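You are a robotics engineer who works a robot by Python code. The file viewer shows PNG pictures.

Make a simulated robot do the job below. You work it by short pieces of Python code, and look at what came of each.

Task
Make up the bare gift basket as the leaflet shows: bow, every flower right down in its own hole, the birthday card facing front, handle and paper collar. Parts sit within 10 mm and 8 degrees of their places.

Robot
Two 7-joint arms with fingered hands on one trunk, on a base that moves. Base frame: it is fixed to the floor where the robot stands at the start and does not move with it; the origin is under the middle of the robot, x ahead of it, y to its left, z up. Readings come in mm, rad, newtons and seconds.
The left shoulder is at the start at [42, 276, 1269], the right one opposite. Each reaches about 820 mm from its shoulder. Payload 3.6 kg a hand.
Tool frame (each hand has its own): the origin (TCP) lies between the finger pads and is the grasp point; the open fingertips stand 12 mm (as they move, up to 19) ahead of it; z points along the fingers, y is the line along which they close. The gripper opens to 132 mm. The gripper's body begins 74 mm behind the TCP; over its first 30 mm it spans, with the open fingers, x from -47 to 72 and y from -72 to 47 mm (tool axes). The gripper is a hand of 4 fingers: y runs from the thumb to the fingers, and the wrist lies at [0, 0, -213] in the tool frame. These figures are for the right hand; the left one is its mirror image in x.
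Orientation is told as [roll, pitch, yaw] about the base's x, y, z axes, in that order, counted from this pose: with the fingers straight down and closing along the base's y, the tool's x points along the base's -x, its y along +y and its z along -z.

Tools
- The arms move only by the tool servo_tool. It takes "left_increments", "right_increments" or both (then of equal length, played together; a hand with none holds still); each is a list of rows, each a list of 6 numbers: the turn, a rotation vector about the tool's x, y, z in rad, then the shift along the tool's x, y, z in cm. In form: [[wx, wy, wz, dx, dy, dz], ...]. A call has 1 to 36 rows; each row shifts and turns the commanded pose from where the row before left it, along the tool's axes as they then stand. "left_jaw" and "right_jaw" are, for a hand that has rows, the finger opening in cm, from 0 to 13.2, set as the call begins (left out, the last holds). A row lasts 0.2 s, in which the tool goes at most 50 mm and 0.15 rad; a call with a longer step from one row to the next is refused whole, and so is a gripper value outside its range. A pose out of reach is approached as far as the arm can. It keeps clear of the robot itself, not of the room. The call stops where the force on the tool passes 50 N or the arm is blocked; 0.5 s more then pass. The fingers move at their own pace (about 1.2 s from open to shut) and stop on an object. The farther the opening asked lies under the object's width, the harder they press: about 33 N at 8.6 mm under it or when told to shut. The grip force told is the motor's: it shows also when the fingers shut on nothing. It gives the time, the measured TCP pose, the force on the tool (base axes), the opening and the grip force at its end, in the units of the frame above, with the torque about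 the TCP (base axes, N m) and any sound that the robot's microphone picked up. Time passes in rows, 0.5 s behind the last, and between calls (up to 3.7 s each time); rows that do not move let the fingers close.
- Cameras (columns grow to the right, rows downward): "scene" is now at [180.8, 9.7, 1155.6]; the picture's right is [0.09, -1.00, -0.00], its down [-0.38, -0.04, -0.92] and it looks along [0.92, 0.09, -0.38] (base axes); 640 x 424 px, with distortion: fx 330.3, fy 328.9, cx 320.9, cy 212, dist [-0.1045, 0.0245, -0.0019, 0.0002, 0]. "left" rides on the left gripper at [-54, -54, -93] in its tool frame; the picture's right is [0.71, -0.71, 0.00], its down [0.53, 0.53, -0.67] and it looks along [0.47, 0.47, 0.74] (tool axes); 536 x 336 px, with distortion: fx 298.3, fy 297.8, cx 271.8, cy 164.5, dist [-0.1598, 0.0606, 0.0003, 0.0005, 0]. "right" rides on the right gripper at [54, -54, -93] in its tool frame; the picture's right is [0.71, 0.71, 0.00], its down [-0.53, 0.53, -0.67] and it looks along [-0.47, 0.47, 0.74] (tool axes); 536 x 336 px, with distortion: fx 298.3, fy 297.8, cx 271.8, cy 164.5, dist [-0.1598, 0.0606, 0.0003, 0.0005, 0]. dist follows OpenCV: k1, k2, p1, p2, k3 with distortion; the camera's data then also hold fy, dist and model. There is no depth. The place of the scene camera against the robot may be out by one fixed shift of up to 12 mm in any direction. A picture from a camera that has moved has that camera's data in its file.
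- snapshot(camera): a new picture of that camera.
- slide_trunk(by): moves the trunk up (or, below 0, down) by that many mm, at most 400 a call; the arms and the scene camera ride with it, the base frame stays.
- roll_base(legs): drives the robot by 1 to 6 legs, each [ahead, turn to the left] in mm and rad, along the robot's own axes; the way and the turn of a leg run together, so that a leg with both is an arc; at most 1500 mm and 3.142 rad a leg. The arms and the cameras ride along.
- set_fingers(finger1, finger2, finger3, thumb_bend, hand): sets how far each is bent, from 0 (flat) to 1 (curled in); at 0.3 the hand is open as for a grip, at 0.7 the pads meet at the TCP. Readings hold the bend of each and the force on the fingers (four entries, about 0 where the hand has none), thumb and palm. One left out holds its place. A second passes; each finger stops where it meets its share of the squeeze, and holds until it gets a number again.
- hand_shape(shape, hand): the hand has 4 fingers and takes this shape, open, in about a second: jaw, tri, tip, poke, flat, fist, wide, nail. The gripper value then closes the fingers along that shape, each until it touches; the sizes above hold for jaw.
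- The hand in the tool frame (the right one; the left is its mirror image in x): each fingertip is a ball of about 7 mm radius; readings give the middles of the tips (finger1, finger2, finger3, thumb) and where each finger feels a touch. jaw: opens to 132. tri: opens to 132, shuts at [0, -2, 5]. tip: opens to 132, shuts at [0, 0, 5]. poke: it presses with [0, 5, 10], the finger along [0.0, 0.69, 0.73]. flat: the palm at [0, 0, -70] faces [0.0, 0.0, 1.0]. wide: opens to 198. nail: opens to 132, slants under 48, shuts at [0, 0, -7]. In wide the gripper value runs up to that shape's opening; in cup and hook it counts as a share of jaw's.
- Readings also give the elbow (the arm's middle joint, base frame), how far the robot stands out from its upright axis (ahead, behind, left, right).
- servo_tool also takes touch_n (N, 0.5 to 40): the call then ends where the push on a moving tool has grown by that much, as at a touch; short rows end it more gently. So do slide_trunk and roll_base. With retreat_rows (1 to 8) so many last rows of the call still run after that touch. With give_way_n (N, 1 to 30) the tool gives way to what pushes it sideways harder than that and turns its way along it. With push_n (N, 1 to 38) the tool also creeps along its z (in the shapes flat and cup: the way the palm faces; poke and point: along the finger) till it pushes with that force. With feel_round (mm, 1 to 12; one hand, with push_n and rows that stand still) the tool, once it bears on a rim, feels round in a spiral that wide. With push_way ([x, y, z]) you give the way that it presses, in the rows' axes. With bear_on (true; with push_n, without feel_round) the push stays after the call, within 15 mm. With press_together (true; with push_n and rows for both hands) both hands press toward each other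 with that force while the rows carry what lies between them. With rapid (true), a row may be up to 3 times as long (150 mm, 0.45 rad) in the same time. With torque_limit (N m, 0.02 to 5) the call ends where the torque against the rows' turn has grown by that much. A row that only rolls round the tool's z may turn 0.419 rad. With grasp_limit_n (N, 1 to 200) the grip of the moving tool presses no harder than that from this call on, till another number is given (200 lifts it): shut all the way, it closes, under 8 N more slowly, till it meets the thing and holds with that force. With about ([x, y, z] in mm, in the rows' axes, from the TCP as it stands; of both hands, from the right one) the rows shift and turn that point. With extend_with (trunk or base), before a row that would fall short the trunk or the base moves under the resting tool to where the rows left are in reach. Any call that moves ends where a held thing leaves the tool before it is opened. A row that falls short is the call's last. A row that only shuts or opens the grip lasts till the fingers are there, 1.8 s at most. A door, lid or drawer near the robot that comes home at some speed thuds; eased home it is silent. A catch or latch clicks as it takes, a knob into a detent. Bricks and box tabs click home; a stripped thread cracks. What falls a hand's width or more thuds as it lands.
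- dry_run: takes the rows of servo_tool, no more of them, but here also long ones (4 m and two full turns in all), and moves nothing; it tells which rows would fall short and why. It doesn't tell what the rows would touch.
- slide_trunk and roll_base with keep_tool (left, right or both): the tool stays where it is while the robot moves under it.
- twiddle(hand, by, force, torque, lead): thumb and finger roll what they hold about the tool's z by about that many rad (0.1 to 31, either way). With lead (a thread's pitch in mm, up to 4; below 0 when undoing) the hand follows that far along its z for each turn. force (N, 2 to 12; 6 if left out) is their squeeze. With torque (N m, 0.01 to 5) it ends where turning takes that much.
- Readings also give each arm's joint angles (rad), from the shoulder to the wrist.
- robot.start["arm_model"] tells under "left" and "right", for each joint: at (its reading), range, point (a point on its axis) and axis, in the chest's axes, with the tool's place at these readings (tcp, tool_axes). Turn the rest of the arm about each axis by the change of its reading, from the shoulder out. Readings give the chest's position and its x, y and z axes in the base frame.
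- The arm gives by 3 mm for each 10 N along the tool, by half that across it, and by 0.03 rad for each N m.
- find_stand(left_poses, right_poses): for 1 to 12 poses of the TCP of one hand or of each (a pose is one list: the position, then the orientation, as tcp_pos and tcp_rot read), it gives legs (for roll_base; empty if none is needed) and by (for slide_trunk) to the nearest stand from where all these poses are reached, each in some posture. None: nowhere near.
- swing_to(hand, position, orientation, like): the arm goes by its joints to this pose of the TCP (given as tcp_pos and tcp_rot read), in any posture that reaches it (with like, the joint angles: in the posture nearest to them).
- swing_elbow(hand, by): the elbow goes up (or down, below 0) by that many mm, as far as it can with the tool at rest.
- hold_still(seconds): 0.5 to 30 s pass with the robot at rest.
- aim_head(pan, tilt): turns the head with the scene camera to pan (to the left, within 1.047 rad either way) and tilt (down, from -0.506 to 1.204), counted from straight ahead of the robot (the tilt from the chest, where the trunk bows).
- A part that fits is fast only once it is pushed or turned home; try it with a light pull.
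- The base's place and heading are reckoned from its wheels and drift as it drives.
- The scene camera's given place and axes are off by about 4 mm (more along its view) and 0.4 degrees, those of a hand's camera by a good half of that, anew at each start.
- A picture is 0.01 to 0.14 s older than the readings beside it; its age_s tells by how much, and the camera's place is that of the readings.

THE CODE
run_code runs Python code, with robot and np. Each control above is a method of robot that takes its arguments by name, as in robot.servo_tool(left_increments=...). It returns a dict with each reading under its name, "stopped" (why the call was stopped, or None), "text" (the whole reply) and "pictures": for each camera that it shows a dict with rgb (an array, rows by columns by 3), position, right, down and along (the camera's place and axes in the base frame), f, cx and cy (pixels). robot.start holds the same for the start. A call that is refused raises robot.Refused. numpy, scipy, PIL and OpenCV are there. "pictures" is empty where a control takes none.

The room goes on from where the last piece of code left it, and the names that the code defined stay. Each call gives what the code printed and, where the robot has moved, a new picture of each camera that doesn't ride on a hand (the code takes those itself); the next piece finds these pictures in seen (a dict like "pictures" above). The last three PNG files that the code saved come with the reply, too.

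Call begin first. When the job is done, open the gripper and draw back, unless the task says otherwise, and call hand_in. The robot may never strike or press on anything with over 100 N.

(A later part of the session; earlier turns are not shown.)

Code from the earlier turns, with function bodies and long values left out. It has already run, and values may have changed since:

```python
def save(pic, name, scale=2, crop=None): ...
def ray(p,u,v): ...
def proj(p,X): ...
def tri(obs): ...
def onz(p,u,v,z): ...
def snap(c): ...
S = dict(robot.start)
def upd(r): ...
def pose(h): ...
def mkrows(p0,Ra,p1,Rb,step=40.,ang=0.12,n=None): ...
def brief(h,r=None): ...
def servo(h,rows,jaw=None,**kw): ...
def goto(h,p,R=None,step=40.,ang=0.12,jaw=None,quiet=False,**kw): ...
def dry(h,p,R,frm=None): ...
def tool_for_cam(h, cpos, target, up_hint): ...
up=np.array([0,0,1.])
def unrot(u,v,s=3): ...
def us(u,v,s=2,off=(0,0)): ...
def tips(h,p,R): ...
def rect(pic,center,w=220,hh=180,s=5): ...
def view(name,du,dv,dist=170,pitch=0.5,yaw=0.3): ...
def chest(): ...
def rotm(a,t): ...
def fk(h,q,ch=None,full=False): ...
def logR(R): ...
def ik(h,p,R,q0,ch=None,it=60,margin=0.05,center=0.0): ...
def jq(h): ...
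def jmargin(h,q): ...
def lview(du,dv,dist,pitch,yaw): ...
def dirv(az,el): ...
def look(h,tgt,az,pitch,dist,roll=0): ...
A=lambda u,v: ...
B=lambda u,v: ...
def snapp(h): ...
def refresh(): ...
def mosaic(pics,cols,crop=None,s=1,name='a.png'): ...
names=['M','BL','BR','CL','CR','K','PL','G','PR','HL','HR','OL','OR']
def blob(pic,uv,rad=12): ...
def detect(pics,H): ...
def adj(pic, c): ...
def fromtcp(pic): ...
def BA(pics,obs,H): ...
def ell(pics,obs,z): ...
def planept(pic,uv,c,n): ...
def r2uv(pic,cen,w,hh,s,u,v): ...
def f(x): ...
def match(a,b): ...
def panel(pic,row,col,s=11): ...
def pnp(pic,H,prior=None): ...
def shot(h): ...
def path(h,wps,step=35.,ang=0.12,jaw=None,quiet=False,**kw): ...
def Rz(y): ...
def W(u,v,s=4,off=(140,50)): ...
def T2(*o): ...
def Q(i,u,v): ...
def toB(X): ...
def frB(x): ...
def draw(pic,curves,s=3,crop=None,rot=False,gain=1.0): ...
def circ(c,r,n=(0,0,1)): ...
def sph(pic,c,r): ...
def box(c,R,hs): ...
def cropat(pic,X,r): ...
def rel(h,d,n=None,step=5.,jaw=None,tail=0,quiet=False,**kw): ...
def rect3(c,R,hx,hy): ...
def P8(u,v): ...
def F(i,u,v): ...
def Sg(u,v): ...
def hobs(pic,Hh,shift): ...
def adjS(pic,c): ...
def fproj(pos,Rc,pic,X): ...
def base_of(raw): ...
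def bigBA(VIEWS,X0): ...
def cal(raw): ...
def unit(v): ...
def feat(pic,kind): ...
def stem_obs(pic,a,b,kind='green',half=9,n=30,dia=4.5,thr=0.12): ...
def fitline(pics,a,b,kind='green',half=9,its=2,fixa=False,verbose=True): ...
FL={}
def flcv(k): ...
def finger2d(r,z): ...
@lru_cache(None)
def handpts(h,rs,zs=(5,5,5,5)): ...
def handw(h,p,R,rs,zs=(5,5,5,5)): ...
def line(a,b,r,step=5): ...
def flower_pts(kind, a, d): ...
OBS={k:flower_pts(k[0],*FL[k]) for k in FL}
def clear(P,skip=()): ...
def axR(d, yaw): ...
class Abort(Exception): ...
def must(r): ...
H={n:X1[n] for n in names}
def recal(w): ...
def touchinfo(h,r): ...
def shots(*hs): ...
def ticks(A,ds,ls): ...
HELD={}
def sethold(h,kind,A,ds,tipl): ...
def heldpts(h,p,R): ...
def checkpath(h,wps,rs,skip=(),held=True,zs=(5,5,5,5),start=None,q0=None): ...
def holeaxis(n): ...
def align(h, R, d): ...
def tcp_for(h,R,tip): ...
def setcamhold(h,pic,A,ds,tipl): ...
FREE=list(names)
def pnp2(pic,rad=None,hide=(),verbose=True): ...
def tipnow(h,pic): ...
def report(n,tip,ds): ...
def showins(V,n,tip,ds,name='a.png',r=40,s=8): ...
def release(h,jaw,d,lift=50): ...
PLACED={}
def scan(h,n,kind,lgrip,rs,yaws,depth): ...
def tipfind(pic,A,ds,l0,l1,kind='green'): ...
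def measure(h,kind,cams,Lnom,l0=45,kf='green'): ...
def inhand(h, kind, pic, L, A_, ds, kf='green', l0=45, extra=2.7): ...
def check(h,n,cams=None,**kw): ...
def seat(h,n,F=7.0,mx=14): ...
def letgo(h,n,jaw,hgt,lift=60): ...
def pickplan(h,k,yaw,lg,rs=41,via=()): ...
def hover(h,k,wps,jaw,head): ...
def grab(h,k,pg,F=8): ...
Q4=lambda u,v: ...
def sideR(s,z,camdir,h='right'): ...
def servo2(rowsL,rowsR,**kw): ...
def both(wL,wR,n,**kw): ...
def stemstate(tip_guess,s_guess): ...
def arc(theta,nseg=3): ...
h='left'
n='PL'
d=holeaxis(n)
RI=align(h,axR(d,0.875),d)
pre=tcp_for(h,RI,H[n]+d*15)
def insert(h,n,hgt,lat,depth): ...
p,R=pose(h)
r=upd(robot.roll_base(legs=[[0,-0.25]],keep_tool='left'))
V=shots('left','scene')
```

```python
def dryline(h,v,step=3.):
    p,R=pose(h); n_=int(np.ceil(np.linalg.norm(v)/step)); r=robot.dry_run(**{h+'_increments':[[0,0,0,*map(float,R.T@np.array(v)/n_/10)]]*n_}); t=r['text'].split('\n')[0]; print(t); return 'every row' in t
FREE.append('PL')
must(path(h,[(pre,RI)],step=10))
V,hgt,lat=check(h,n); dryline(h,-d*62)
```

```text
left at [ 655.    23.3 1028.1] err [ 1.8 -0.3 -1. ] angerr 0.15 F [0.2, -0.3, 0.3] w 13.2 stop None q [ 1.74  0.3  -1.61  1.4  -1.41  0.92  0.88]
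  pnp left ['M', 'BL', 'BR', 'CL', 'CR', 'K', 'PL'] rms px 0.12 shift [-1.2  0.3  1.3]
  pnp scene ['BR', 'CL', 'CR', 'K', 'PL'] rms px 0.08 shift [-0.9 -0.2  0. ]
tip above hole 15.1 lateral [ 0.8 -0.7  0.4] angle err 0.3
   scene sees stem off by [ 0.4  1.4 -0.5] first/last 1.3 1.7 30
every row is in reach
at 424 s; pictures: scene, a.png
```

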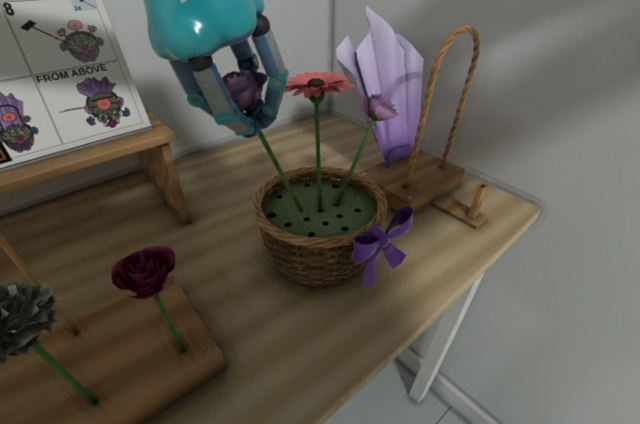

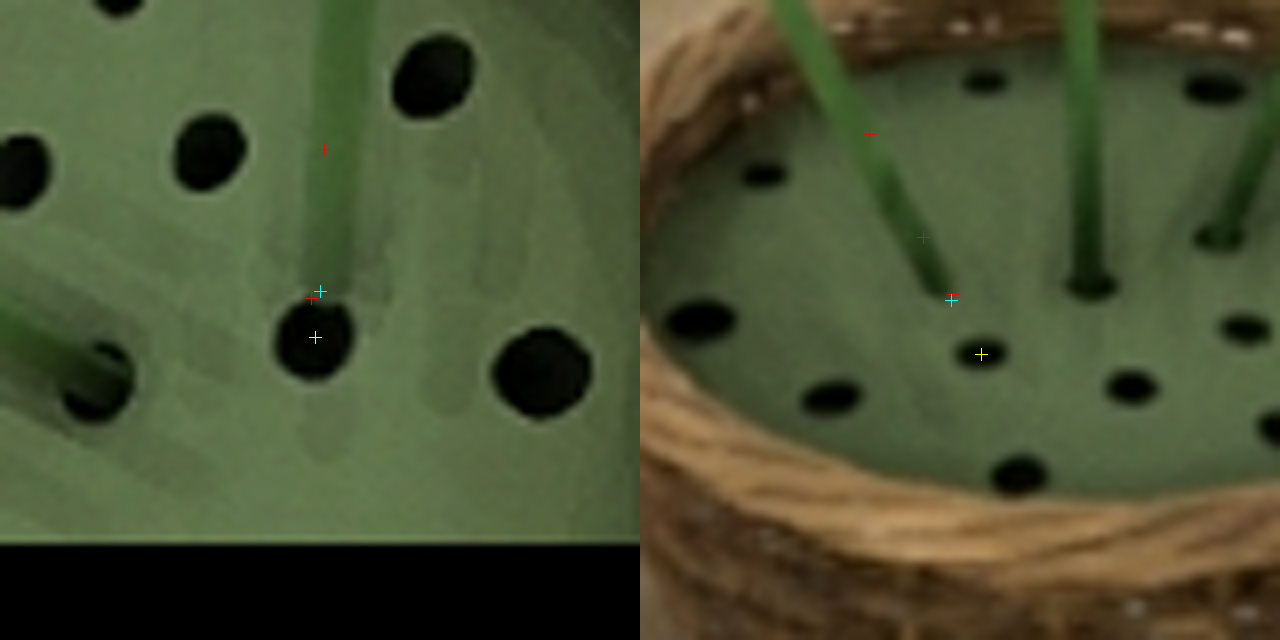

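```python
hgt,lat=insert(h,n,hgt,np.array([1.0,0.6,-0.2]),38)
if hgt<-30: hgt=seat(h,n)
print(S['left_fingertips'],S['left_finger forces'])
```

```text
left moved [  2.8 -21.3 -50.1] at [657.    2.5 978.1] F [0.5, 0.8, 2.1] ff [10.4, 3.0, 10.1, 0.0, 6.1, 0.0] w 13.3 g 12.0 stop stopped in row 24 (left hand): the force on the tool changed by as much as was asked; the commanded pose now lies on the row's line, as far along as the tool got
  pnp left ['M', 'BL', 'CL', 'CR', 'K'] rms px 0.15 shift [-1.2 -0.1  1.2]
  pnp scene ['BR', 'CL', 'CR', 'K'] rms px 0.09 shift [-0.9 -0.2  0.1]
tip above hole -39.5 lateral [-2.  -1.4  0.4] angle err 0.3
   scene sees stem off by [ 0.3  1.  -0.4] first/last 2.1 1.2 21
left pos [657.    2.4 978.1] rot [-0.27   0.22   0.842] F [0.4, 1.2, 1.8] w 13.2 g 11.6 stopped: None
left moved [ 0.1 -0.5 -1.4] at [657.1   1.9 976.7] F [-0.5, 2.2, 2.9] ff [10.8, 3.3, 10.5, 0.1, 5.9, 0.1] w 14.0 g 11.9 stop stopped in row 7 (left hand): the force on the tool changed by as much as was asked; the commanded pose now lies on the row's line, as far along as the tool got
  pnp left ['M', 'BL', 'CL', 'CR', 'K'] rms px 0.15 shift [-1.1 -0.3  1.2]
  pnp scene ['BR', 'CL', 'CR', 'K'] rms px 0.09 shift [-0.9 -0.2  0.1]
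tip above hole -40.3 lateral [-1.6 -1.4  0.4] angle err 0.3
   scene sees stem off by [ 0.2  0.7 -0.3] first/last 1.7 1.0 21
[[-7.1, -0.4, 1.9], [0.3, 6.9, 1.5], [5.7, 0.0, 2.0], [0.5, -7.0, 0.7]] [10.9, 3.1, 10.2, 0.1, 5.9, 0.0]
at 433 s; pictures: scene, b.png
```

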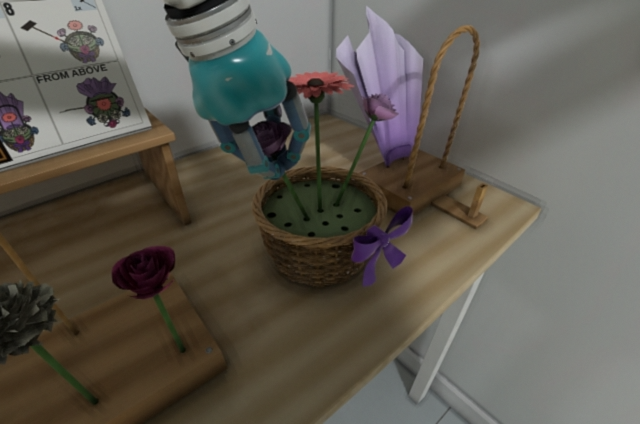

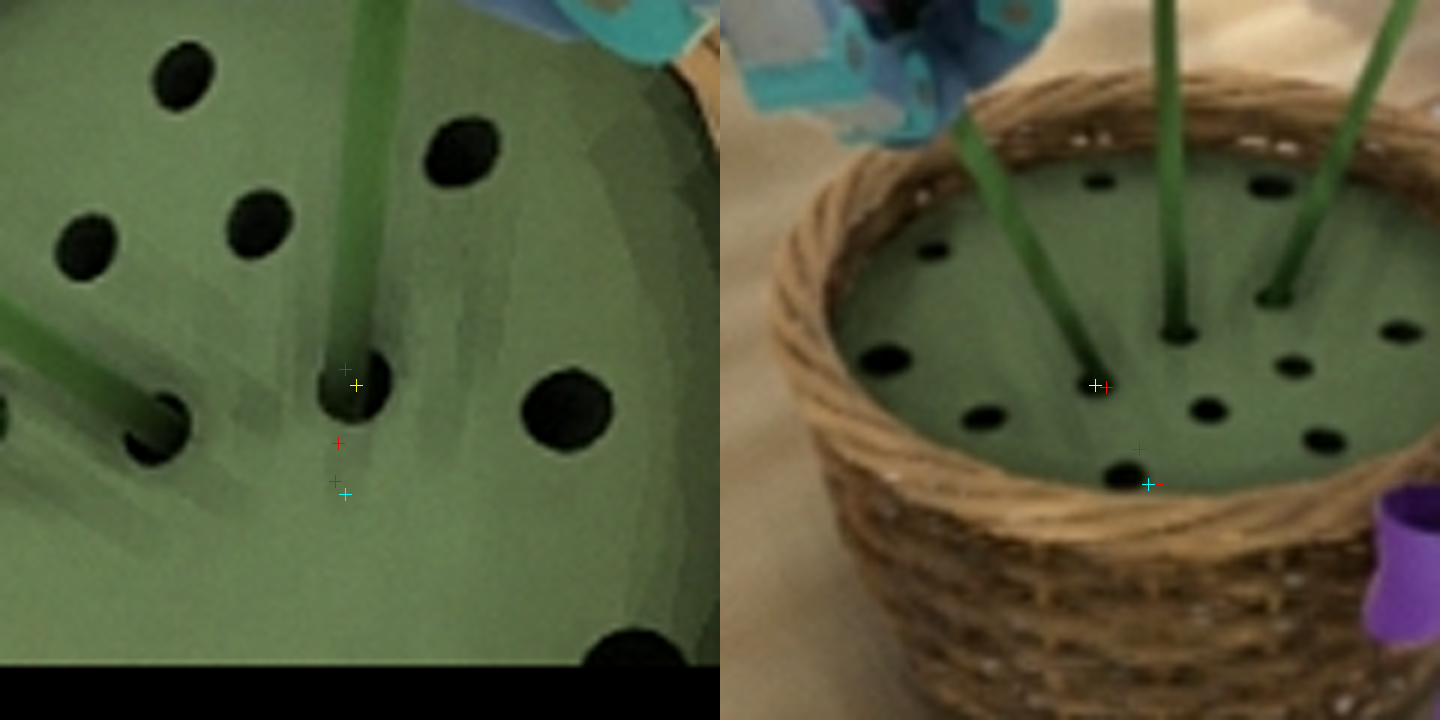

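```python
def letgo2(h,n,jaw,hgt,lift=85,out=4.0):
    d=holeaxis(n); kind=HELD[h]['kind']; o=unit(-up+d*d[2]) if d[2]<0.999 else np.zeros(3)
    rel(h,d*0.7,step=1,quiet=True)
    servo(h,[[0]*6]*6,2.0); HELD.pop(h)
    rel(h,o*out,step=2,quiet=True,jaw=jaw,tail=8); print('open',S[h+'_width'],S[h+'_finger forces'],S['stopped'])
    p0=pose(h)[0]; dd=unit(d+0.03*o)
    r=rel(h,dd*lift,step=5,touch_n=2.0)
    if r['stopped'] and 'left the tool' in r['stopped']: r=rel(h,p0+dd*lift-pose(h)[0],step=5,touch_n=2.0)
    must(r); PLACED[n]=(H[n]+d*hgt,d)
    if kind!='K': OBS['p'+n]=flower_pts(kind,H[n]+d*(30+hgt),unit(d+0.05*o))
def verify(n,cams,l=(20,95)):
    d=holeaxis(n); V=[pnp2(w,verbose=False) for w in shots(*cams)]
    A_,B_=fitline(V,H[n]+d*l[0],H[n]+d*l[1],half=8); ds=unit(B_-A_); print(n,'foot off',(A_-H[n]-ds*l[0]).round(1),'dir',ds,'off nominal deg',np.degrees(np.arccos(ds@d)).round(1)); return V
letgo2(h,n,6.4,-38.5)
V=verify(n,('left','scene')); save(V[0],'a.png',2); save(V[1],'b.png',4,(180,30,440,310))
```

```text
open 63.5 [0.1, 0.0, 0.0, 0.0, 0.1, 0.0] None
left moved [-6.4 36.6 75.2] at [ 648.4   40.6 1050.8] F [-0.7, 0.2, 0.4] ff [0.1, 0.0, 0.0, 0.1, 0.1, 0.0] w 63.3 g 0.0 stop None
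  n [3, 30] rms 0.12
PL foot off [-18.    2.2  -1.6] dir [0.1   0.414 0.905] off nominal deg 10.6
at 442 s; pictures: scene, a.png, b.png
```

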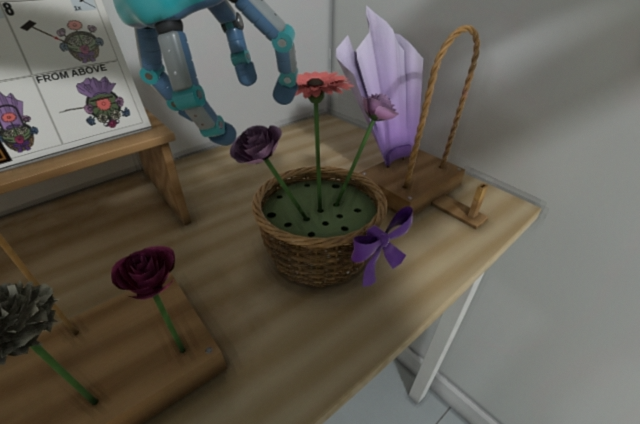

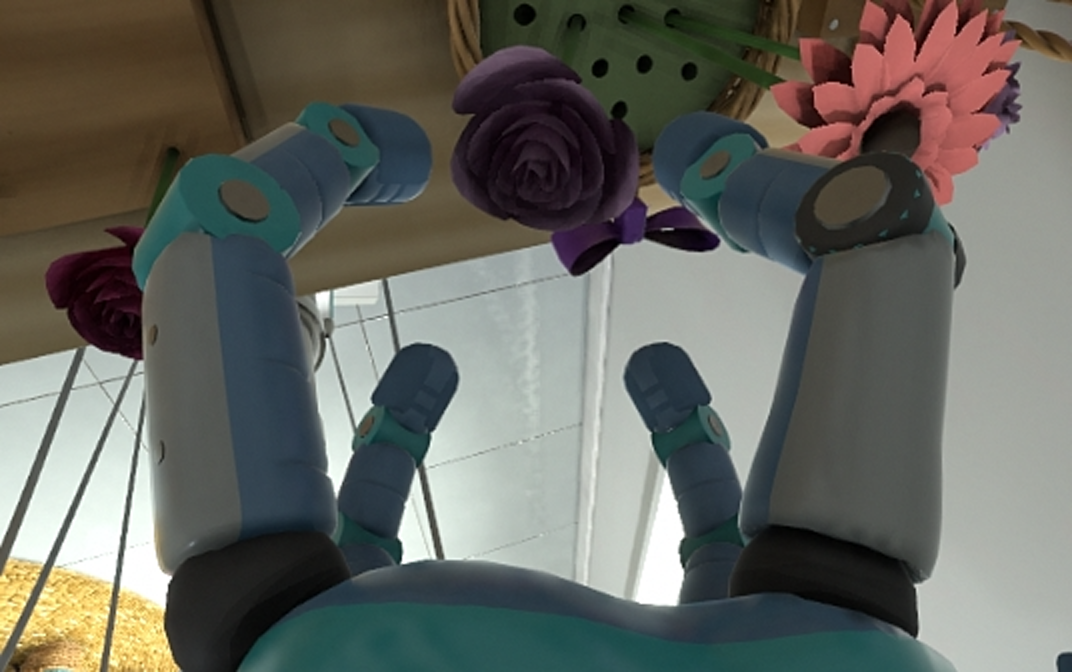

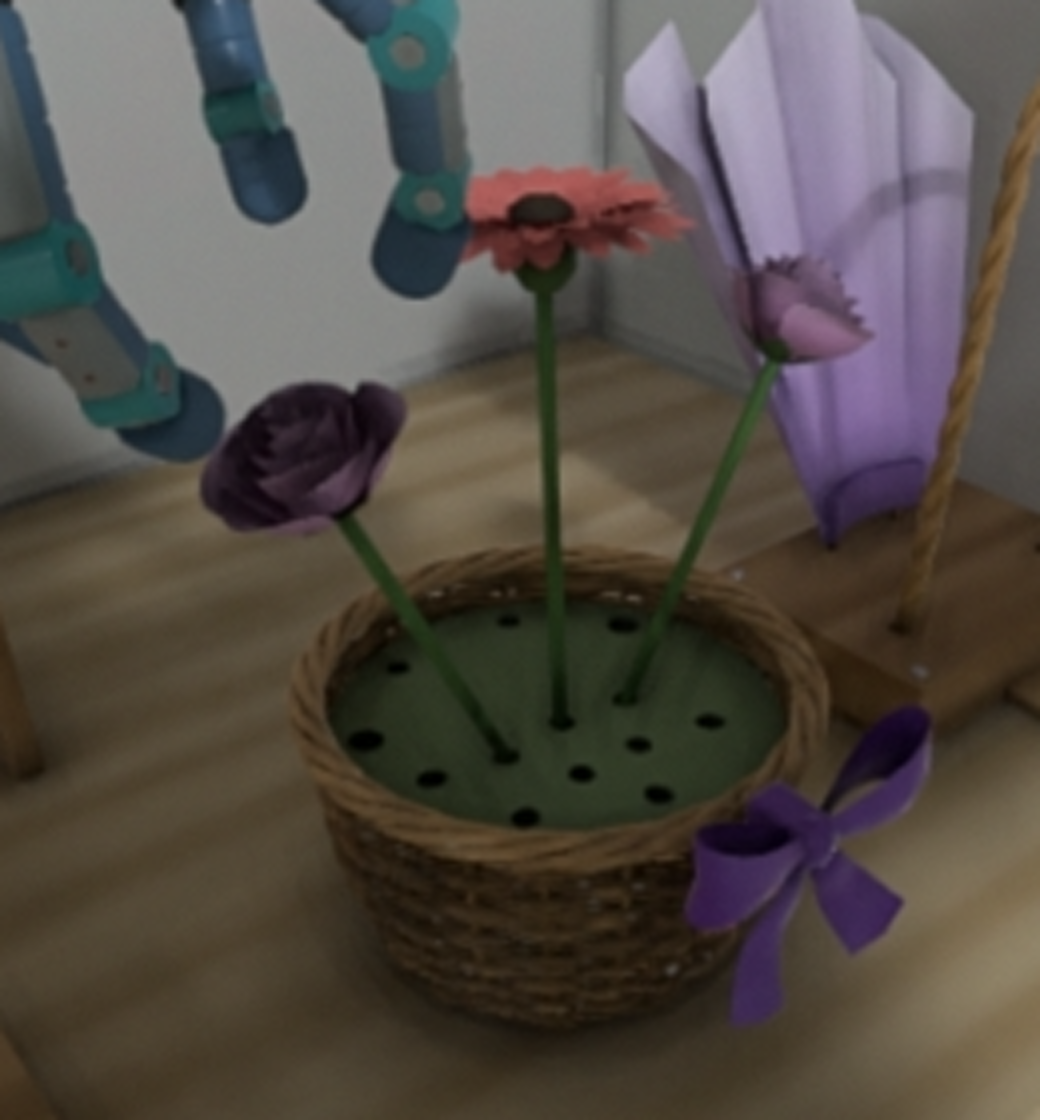

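```python
def scan2(h,n,lg,depth,rs=(40,)*4,yaws=np.arange(0,2*np.pi,np.pi/16)):
    d=holeaxis(n); o=unit(-up+d*d[2]); out=[]
    for yaw in yaws:
        R=axR(d,yaw); l0=lg+30-depth
        c=min([clear(handw(h,H[n]+d*(l0+t)+o*3,R,rs)) for t in (0,20,40,60)]); cd=R@np.array([54 if h=='right' else -54,-54,0])
        out.append((c,round(yaw,2),np.degrees(np.arctan2(cd[1],cd[0])).round()))
    for o_ in sorted(out,reverse=True)[:8]: print(o_)
OBS['pPR']=flower_pts('P',H['PR']+holeaxis('PR')*(30-38),unit([-0.002,-0.433,0.901]))
scan2('left','CL',97,38.5)
d=holeaxis('CL'); o=unit(-up+d*d[2]); OBS['pCL']=flower_pts('C',H['CL']+d*(30-38.5),unit(d+0.05*o))
scan2('right','CR',97,38.5); del OBS['pCL']
for k,h in (('C2','left'),('C1','right')):
    a,dd=FL[k]; print(k,[(round(y,2),clear(handw(h,a+dd*97,axR(dd,y),(41,)*4),[k])) for y in np.arange(0,2*np.pi,np.pi/8)])
```

```text
((9.3, 'pPL'), np.float64(4.91), np.float64(-123.0))
((9.3, 'pPL'), np.float64(3.34), np.float64(145.0))
((9.3, 'pPL'), np.float64(1.77), np.float64(57.0))
((9.3, 'pPL'), np.float64(0.2), np.float64(-35.0))
((8.6, 'pG'), np.float64(4.71), np.float64(-133.0))
((8.6, 'pG'), np.float64(3.14), np.float64(133.0))
((8.6, 'pG'), np.float64(1.57), np.float64(47.0))
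((8.6, 'pG'), np.float64(0.0), np.float64(-47.0))
((-2.5, 'pPR'), np.float64(5.5), np.float64(178.0))
((-2.5, 'pPR'), np.float64(3.93), np.float64(92.0))
((-2.5, 'pPR'), np.float64(2.36), np.float64(-2.0))
((-2.5, 'pPR'), np.float64(0.79), np.float64(-88.0))
((-4.3, 'pCL'), np.float64(5.3), np.float64(166.0))
((-4.3, 'pCL'), np.float64(3.73), np.float64(81.0))
((-4.3, 'pCL'), np.float64(2.16), np.float64(-14.0))
((-4.3, 'pCL'), np.float64(0.59), np.float64(-99.0))
C2 [(np.float64(0.0), (53.0, 'B2')), (np.float64(0.39), (43.2, 'B1')), (np.float64(0.79), (33.8, 'B1')), (np.float64(1.18), (37.8, 'B2')), (np.float64(1.57), (53.0, 'B2')), (np.float64(1.96), (43.2, 'B1')), (np.float64(2.36), (33.8, 'B1')), (np.float64(2.75), (37.8, 'B2')), (np.float64(3.14), (47.8, 'B2')), (np.float64(3.53), (43.2, 'B1')), (np.float64(3.93), (33.8, 'B1')), (np.float64(4.32), (37.8, 'B2')), (np.float64(4.71), (46.1, 'B1')), (np.float64(5.11), (43.2, 'B1')), (np.float64(5.5), (25.3, 'K')), (np.float64(5.89), (36.5, 'K'))]
C1 [(np.float64(0.0), (-3.0, 'B1')), (np.float64(0.39), (2.3, 'B1')), (np.float64(0.79), (20.6, 'B1')), (np.float64(1.18), (10.4, 'B1')), (np.float64(1.57), (-3.0, 'B1')), (np.float64(1.96), (-11.3, 'K')), (np.float64(2.36), (-20.2, 'K')), (np.float64(2.75), (-19.6, 'K')), (np.float64(3.14), (-3.0, 'B1')), (np.float64(3.53), (2.3, 'B1')), (np.float64(3.93), (20.6, 'B1')), (np.float64(4.32), (10.4, 'B1')), (np.float64(4.71), (-3.0, 'B1')), (np.float64(5.11), (2.3, 'B1')), (np.float64(5.5), (20.6, 'B1')), (np.float64(5.89), (10.4, 'B1'))]
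at 442 s; pictures: none, as the robot has not moved
```

```python
p,R=pose('left')
wps=[(p+holeaxis('PL')*70,R),([600,200,1220],Rz(0.5)),([640,480,1290],Rz(-0.15))]
res=checkpath('left',wps,(39,)*4); assert min(r[0] for r in res)>5
must(path('left',wps,step=30))
must(path('right',[([530,-200,1200],Rz(0.8))],step=30))
def turn_to(th,**kw):
    r=upd(robot.roll_base(legs=[[0,float(th-S['robot x, y, heading'][2])]],**kw)); print('base',S['robot x, y, heading'],r['stopped'],'R',S['right_tcp_pos'],'L',S['left_tcp_pos']); return must(r)
turn_to(0.15)
print(jq('right'),S['right_elbow'])
scan2('right','CL',97,38.5)
```

```text
[ 643.   67. 1115.] (43.5, 'pG') ikerr 0.0 jm 0.8 q [ 1.86  0.51 -1.52  1.62 -1.32  1.03  0.91] wrist [ 631.  138. 1316.]
   [ 600.  200. 1220.] (89.7, 'K') ikerr 0.0 jm 0.49 q [ 2.02  0.76 -1.41  1.79 -1.04  1.52  0.51] wrist [ 600.  200. 1433.]
   [ 640.  480. 1290.] (141.9, 'K') ikerr 0.0 jm 0.12 q [ 1.86  1.52 -1.24  1.87 -1.04  1.88 -0.72] wrist [ 640.  480. 1503.]
left at [ 639.4  480.9 1290.4] err [-0.6  0.9  0.4] angerr 0.65 F [-0.2, 0.2, -0.3] w 63.3 stop None q [ 1.85  1.52 -1.23  1.87 -1.03  1.88 -0.72]
right at [ 528.8 -200.4 1200.6] err [-1.2 -0.4  0.6] angerr 0.1 F [0.5, 0.4, -0.2] w 43.6 stop None q [ 1.25  1.48 -0.72  2.06 -1.22  1.87  1.58]
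base [232.2, 184.9, 0.141] None R [633.6, -108.1, 1198.6] L [540.6, 574.4, 1290.0]
[ 1.25   1.477 -0.719  2.063 -1.215  1.873  1.578] [483.7, -338.1, 1322.0]
((9.3, 'pPL'), np.float64(4.91), np.float64(145.0))
((9.3, 'pPL'), np.float64(3.34), np.float64(57.0))
((9.3, 'pPL'), np.float64(1.77), np.float64(-35.0))
((9.3, 'pPL'), np.float64(0.2), np.float64(-123.0))
((8.6, 'pG'), np.float64(4.71), np.float64(133.0))
((8.6, 'pG'), np.float64(3.14), np.float64(47.0))
((8.6, 'pG'), np.float64(1.57), np.float64(-47.0))
((8.6, 'pG'), np.float64(0.0), np.float64(-133.0))
at 450 s; pictures: scene
```

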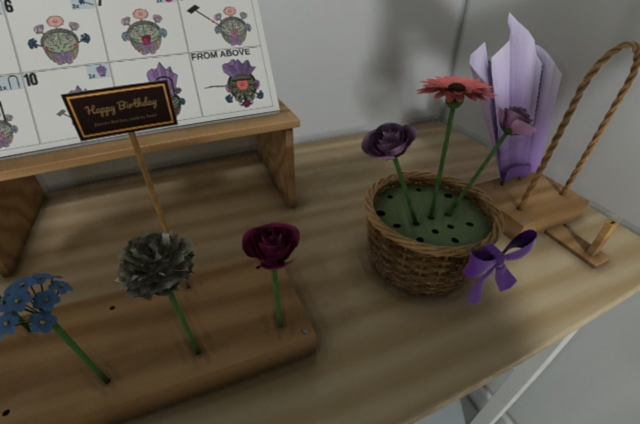

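```python
h='right'; k='C1'
wps,pg,dg,res=pickplan(h,k,0.87,98,rs=42,via=[([600,100,1160],Rz(0.87))]); assert min(r[0] for r in res)>5
a,dd=FL[k]; Rg=wps[-1][1]; wps=[wps[0],(a+dg*240,Rg),(a+unit(dd+0.3*up)*175,Rg)]
V=hover(h,k,wps,7.0,(-0.05,0.7))
```

```text
[ 600.  100. 1160.] (111.6, 'K') ikerr 0.0 jm 0.14 q [ 1.5   0.85 -0.97  2.05 -1.34  1.8   2.39] wrist [ 600.  100. 1373.]
   [ 589.  234. 1034.] (34.5, 'K') ikerr 0.0 jm 0.22 q [ 1.45  0.4  -1.23  1.79 -1.68  1.62  2.5 ] wrist [ 584.  234. 1247.]
   [591. 234. 966.] (27.1, 'B1') ikerr 0.0 jm 0.4 q [ 1.35  0.37 -1.33  1.75 -1.8   1.53  2.47] wrist [ 585.  234. 1179.]
   [591. 234. 934.] (24.5, 'B1') ikerr 0.0 jm 0.5 q [ 1.31  0.35 -1.38  1.71 -1.86  1.48  2.46] wrist [ 586.  234. 1147.]
right at [ 586.4  234.6 1077.2] err [-1.9  1.   1.2] angerr 0.33 F [-0.2, 0.9, -0.1] w 69.0 stop None q [ 1.59  0.44 -1.24  1.79 -1.53  1.6   2.51]
right at [ 589.9  231.9 1010.7] err [ 0.7 -1.7 -0.3] angerr 0.55 F [0.8, -0.9, -0.3] w 69.0 stop None q [ 1.49  0.42 -1.34  1.8  -1.67  1.51  2.51]
  n [17, 29] rms 0.15
  head centre in tool [-0.3  0.3 40.6] [-0.029 -0.002  1.   ]
at 457 s; pictures: scene, a.png
```

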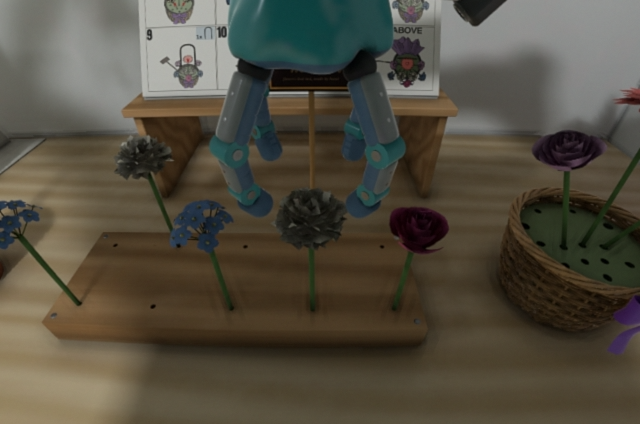

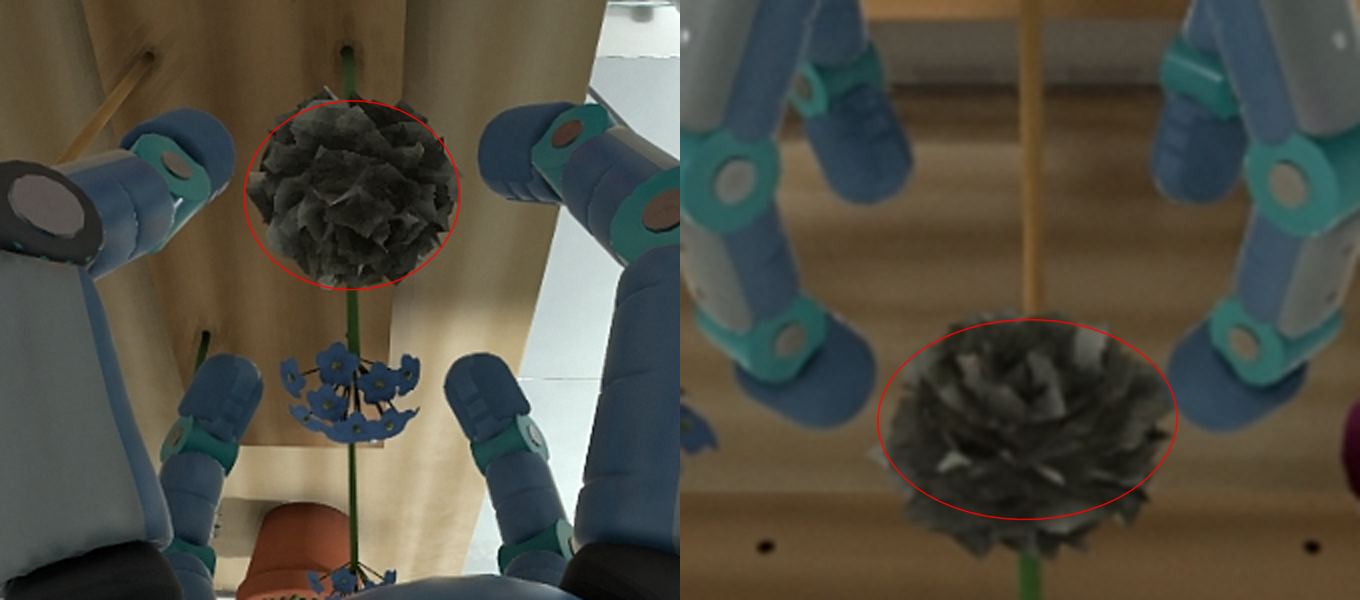

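```python
Lnom=grab(h,k,pg,F=12)
V=shots('right','scene'); mosaic([draw(V[0],[],2,(100,0,440,336),gain=1.3),draw(V[1],[],4,(227,140,397,308),gain=1.5)],2,None,1,'a.png')
```

```text
right moved [  4.6  -0.4 -79.1] at [593.1 232.5 932.5] F [-0.3, 0.4, 0.2] ff [0.0, 0.1, 0.0, 0.1, 0.1, 0.0] w 69.0 g 0.1 stop None
right pos [593.1 232.2 932.5] rot [-0.022 -0.024  0.871] F [0.4, -0.7, -0.2] w 0.0 g 11.4 stopped: None
[[5.0, 0.6, 6.9], [-0.1, 8.2, 4.0], [-6.9, 0.2, 5.4], [0.4, -6.1, 6.2]] [0.0, 10.1, 14.1, 0.1, 0.0, 0.0] ['right_touch: [-, [-0.7, 4.1, 3.9], [-3.1, -0.2, 5.8], -]']
at 466 s; pictures: scene, a.png
```

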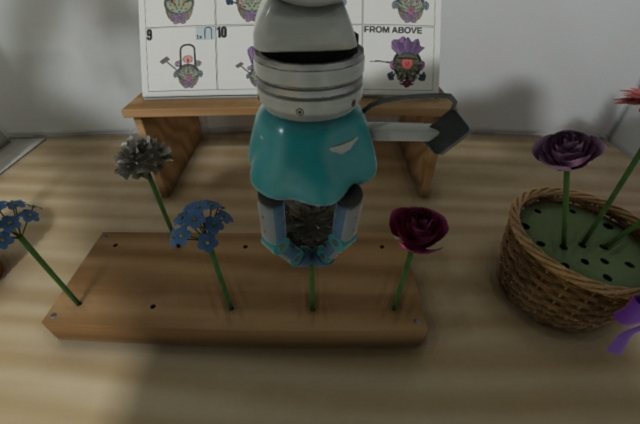

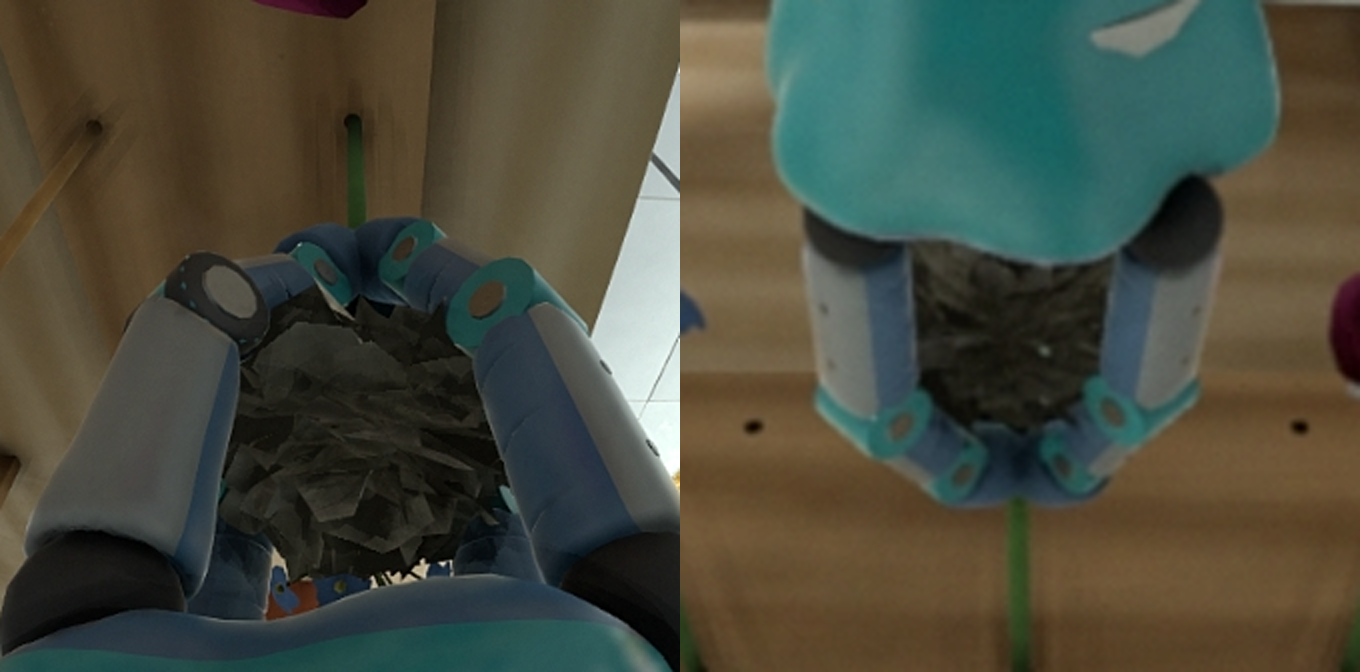

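```python
def stem_in_tool(h,k,lo=8,hi=75,kf='green'):
    a,dd=FL[k]; V=shots(h,'scene'); p,R=pose(h)
    A_,B_=fitline(V,a+dd*lo,a+dd*hi,half=8,kind=kf); ds=unit(B_-A_); t=(5-(R.T@(A_-p))[2])/(R.T@ds)[2]; X=R.T@(A_+ds*t-p)
    c=np.mean(S[h+'_fingertips'],0); print('  stem at tip level',X.round(1),'tips centre',c.round(1),'lean',ds,'foot',(A_-a-ds*lo).round(1)); return X,V
servo(h,[[0]*6]*6,1.8); print(S['right_fingertips'],S['right_finger forces'])
X,V=stem_in_tool(h,k)
save(V[0],'a.png',4,(190,40,360,230))
```

```text
[[16.7, -0.6, 5.2], [0.0, 15.9, 4.8], [-16.1, 0.5, 5.0], [-0.1, -16.6, 5.6]] [0.1, 0.1, 0.0, 0.1, 0.1, 0.0]
  n [30, 30] rms 0.06
  stem at tip level [0.5 2.1 5. ] tips centre [ 0.1 -0.2  5.2] lean [-0.031 -0.01   0.999] foot [0.3 0.7 0. ]
at 469 s; pictures: scene, a.png
```

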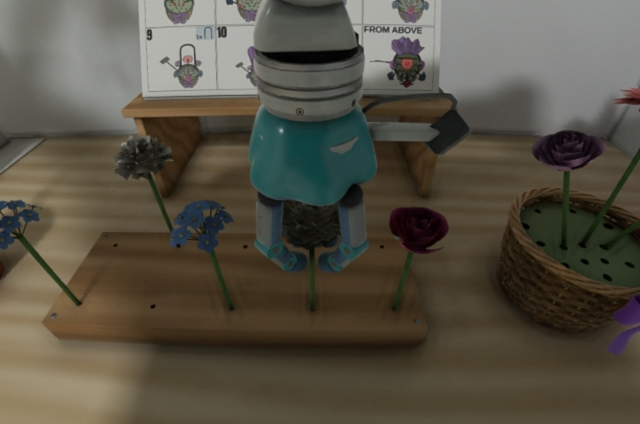

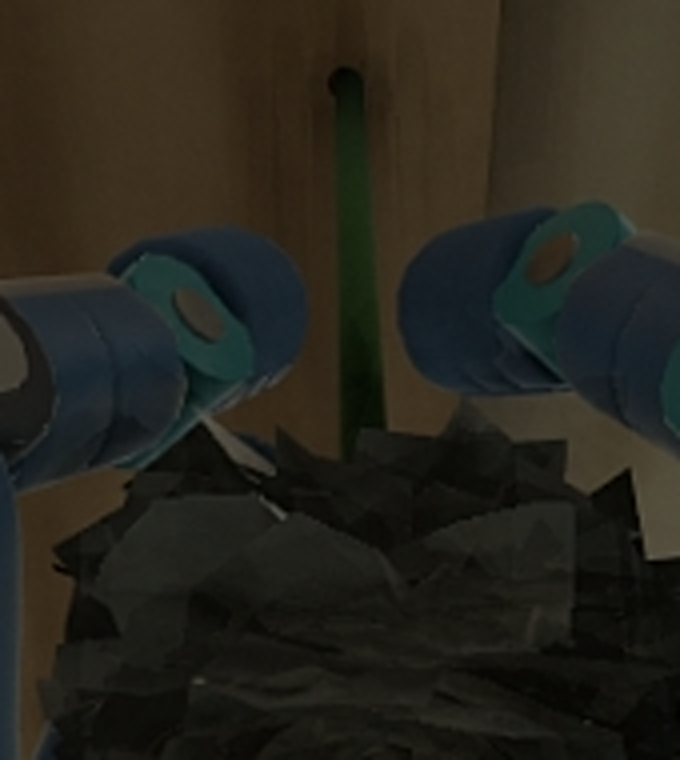

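```python
import inspect
print(h,k,a,dd,dg,pg,Lnom)
print(pose('right'))
```

```text
right C1 [594.007 233.492 836.095] [-0.036  0.001  0.999] [-0.024  0.001  1.   ] [591.311 233.55  934.058] 126.17465977812442
(array([593.1, 232.2, 932.5]), array([[-0.644, -0.764,  0.032],
       [-0.765,  0.644,  0.004],
       [-0.024, -0.022, -0.999]]))
at 469 s; pictures: none, as the robot has not moved
```

```python
print({k_:np.shape(v) for k_,v in OBS.items()}); print(FREE); print([k_ for k_ in S])
```

```text
{'M': (82, 4), 'C1': (84, 4), 'B1': (82, 4), 'C2': (84, 4), 'B2': (82, 4), 'K': (173, 4), 'rim': (60, 4), 'bow': (23, 4), 'handle': (118, 4), 'collar': (142, 4), 'pG': (93, 4), 'pPR': (87, 4), 'pot': (70, 4), 'pPL': (87, 4)}
['M', 'BL', 'BR', 'CL', 'CR', 'K', 'HL', 'HR', 'OL', 'OR']
['stopped', 'text', 'time_s', 'left_tcp_pos', 'left_tcp_rot', 'left_wrist_force', 'left_ft_torque', 'left_width', 'left_grasp_force', 'left_shape', 'left_bend', 'left_finger forces', 'left_fingertips', 'left_joint angles', 'left_elbow', 'right_tcp_pos', 'right_tcp_rot', 'right_wrist_force', 'right_ft_torque', 'right_width', 'right_grasp_force', 'right_shape', 'right_bend', 'right_finger forces', 'right_fingertips', 'right_joint angles', 'right_elbow', 'trunk travel left (down, up)', 'robot x, y, heading', 'stands out', 'chest position', 'chest axes', 'head pan, tilt', 'pictures', 'arm_model', 'left hand out of reach, approached as far as the arm can', "left joints allow a turn about the tool's z of", "right joints allow a turn about the tool's z of", 'left_mean force', 'right_mean force', 'right_touch', 'stopped in row 11 (right hand)', 'stopped in row 6 (right hand)', 'stopped in row 4 (right hand)', 'stopped in row 7 (right hand)', 'stopped in row 5 (right hand)', 'stopped in row 17 (right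 hand)', 'stopped in row 21 (right hand)', 'left_touch', 'stopped in row 5 (left hand)', 'stopped in row 15 (right hand)', 'stopped in row 24 (left hand)', 'stopped in row 7 (left hand)']
at 469 s; pictures: none, as the robot has not moved
```

```python
p,R=pose(h)
print(S['right_fingertips'])
rel(h,R@np.array([-0.5,2.3,0]),step=1.5,tail=1)
r=servo(h,[[0]*6]*10,0.0,grasp_limit_n=12); brief(h); print(S[h+'_fingertips'],S[h+'_finger forces'],touchinfo(h,r))
X,V=stem_in_tool(h,k,8,70)
mosaic([draw(V[0],[],2,(100,0,440,300),gain=1.3),draw(V[1],[],4,cropat(V[1],a+dd*100,85),gain=1.3)[:600]],2,None,1,'a.png')
```

```text
[[16.7, -0.6, 5.2], [0.0, 15.9, 4.8], [-16.1, 0.5, 5.0], [-0.1, -16.6, 5.6]]
right moved [-2.8  1.9  0.7] at [590.3 234.1 933.2] F [-1.2, -0.7, 0.2] ff [0.0, 0.0, 0.0, 0.0, 0.1, 0.0] w 18.9 g 0.0 stop None
right pos [590.1 234.2 932.7] rot [-0.022 -0.024  0.871] F [-0.2, -0.1, 0.0] w 0.0 g 12.1 stopped: None
[[7.1, 0.2, 4.4], [-0.2, 6.3, 6.1], [-6.6, 0.6, 5.5], [0.4, -5.7, 5.8]] [11.1, 11.7, 10.5, 0.0, 11.5, 0.0] ['right_touch: [[2.9, 0.1, 5.3], [-0.5, 2.2, 6.2], [-2.1, -0.6, 5.4], [-0.2, -2.0, 4.7]]']
  n [30, 30] rms 0.07
  stem at tip level [0.9 0.6 5. ] tips centre [0.2 0.3 5.4] lean [-0.04   0.006  0.999] foot [-0.3  0.1 -0. ]
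at 473 s; pictures: scene, a.png
```

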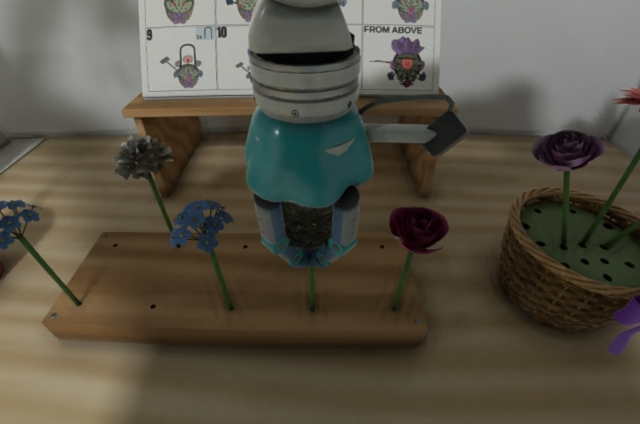

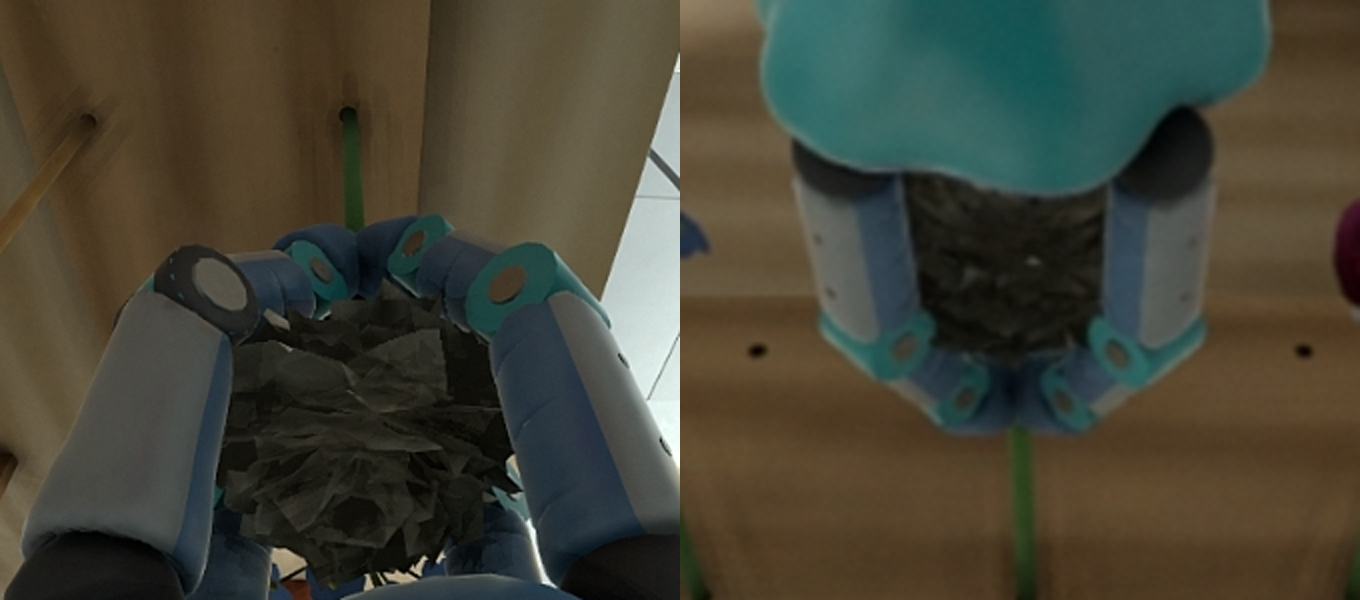

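```python
p,R=pose(h); HELD[h]={'grip':np.mean(S[h+'_fingertips'],0)}; Lnom=(p-a)@dd+29.8; print(Lnom)
must(rel(h,dg*15,step=3))
must(rel(h,dg*65,step=7,tail=2))
del OBS['C1']
V,A_,ds=measure(h,'C',(h,'scene'),Lnom,l0=30)
inhand(h,'C',V[0],Lnom,A_,ds,l0=30,extra=3)
print(S[h+'_fingertips'],S[h+'_finger forces'])
```

```text
126.85461611499643
right moved [-0.1  0.  14.3] at [590.8 234.4 947.4] F [0.3, -0.4, -0.6] ff [10.7, 11.8, 10.4, 0.1, 11.6, 0.1] w 0.0 g 12.0 stop None
right moved [-1.8 -1.5 64.5] at [ 589.   232.9 1011.9] F [-1.2, 0.4, -0.1] ff [10.7, 12.7, 9.9, 0.0, 12.4, 0.0] w 0.0 g 12.0 stop None
  n [30, 30] rms 0.04
  line in tool [ 0.6  0.6 30. ] [  3.4  -1.  114.9] at grip [-0.2  1.1  5. ]
  tip z [131.9, 125.4] nominal 126.9
  in hand: tip [  4.6  -1.7 126.8] ax [ 0.033 -0.02   0.999] plane off -0.7 n 30
[[7.0, 0.0, 3.7], [-0.8, 5.7, 5.4], [-6.6, 0.6, 5.5], [0.4, -5.7, 5.8]] [10.8, 13.0, 9.9, 0.0, 12.8, 0.0]
at 478 s; pictures: scene, a.png
```

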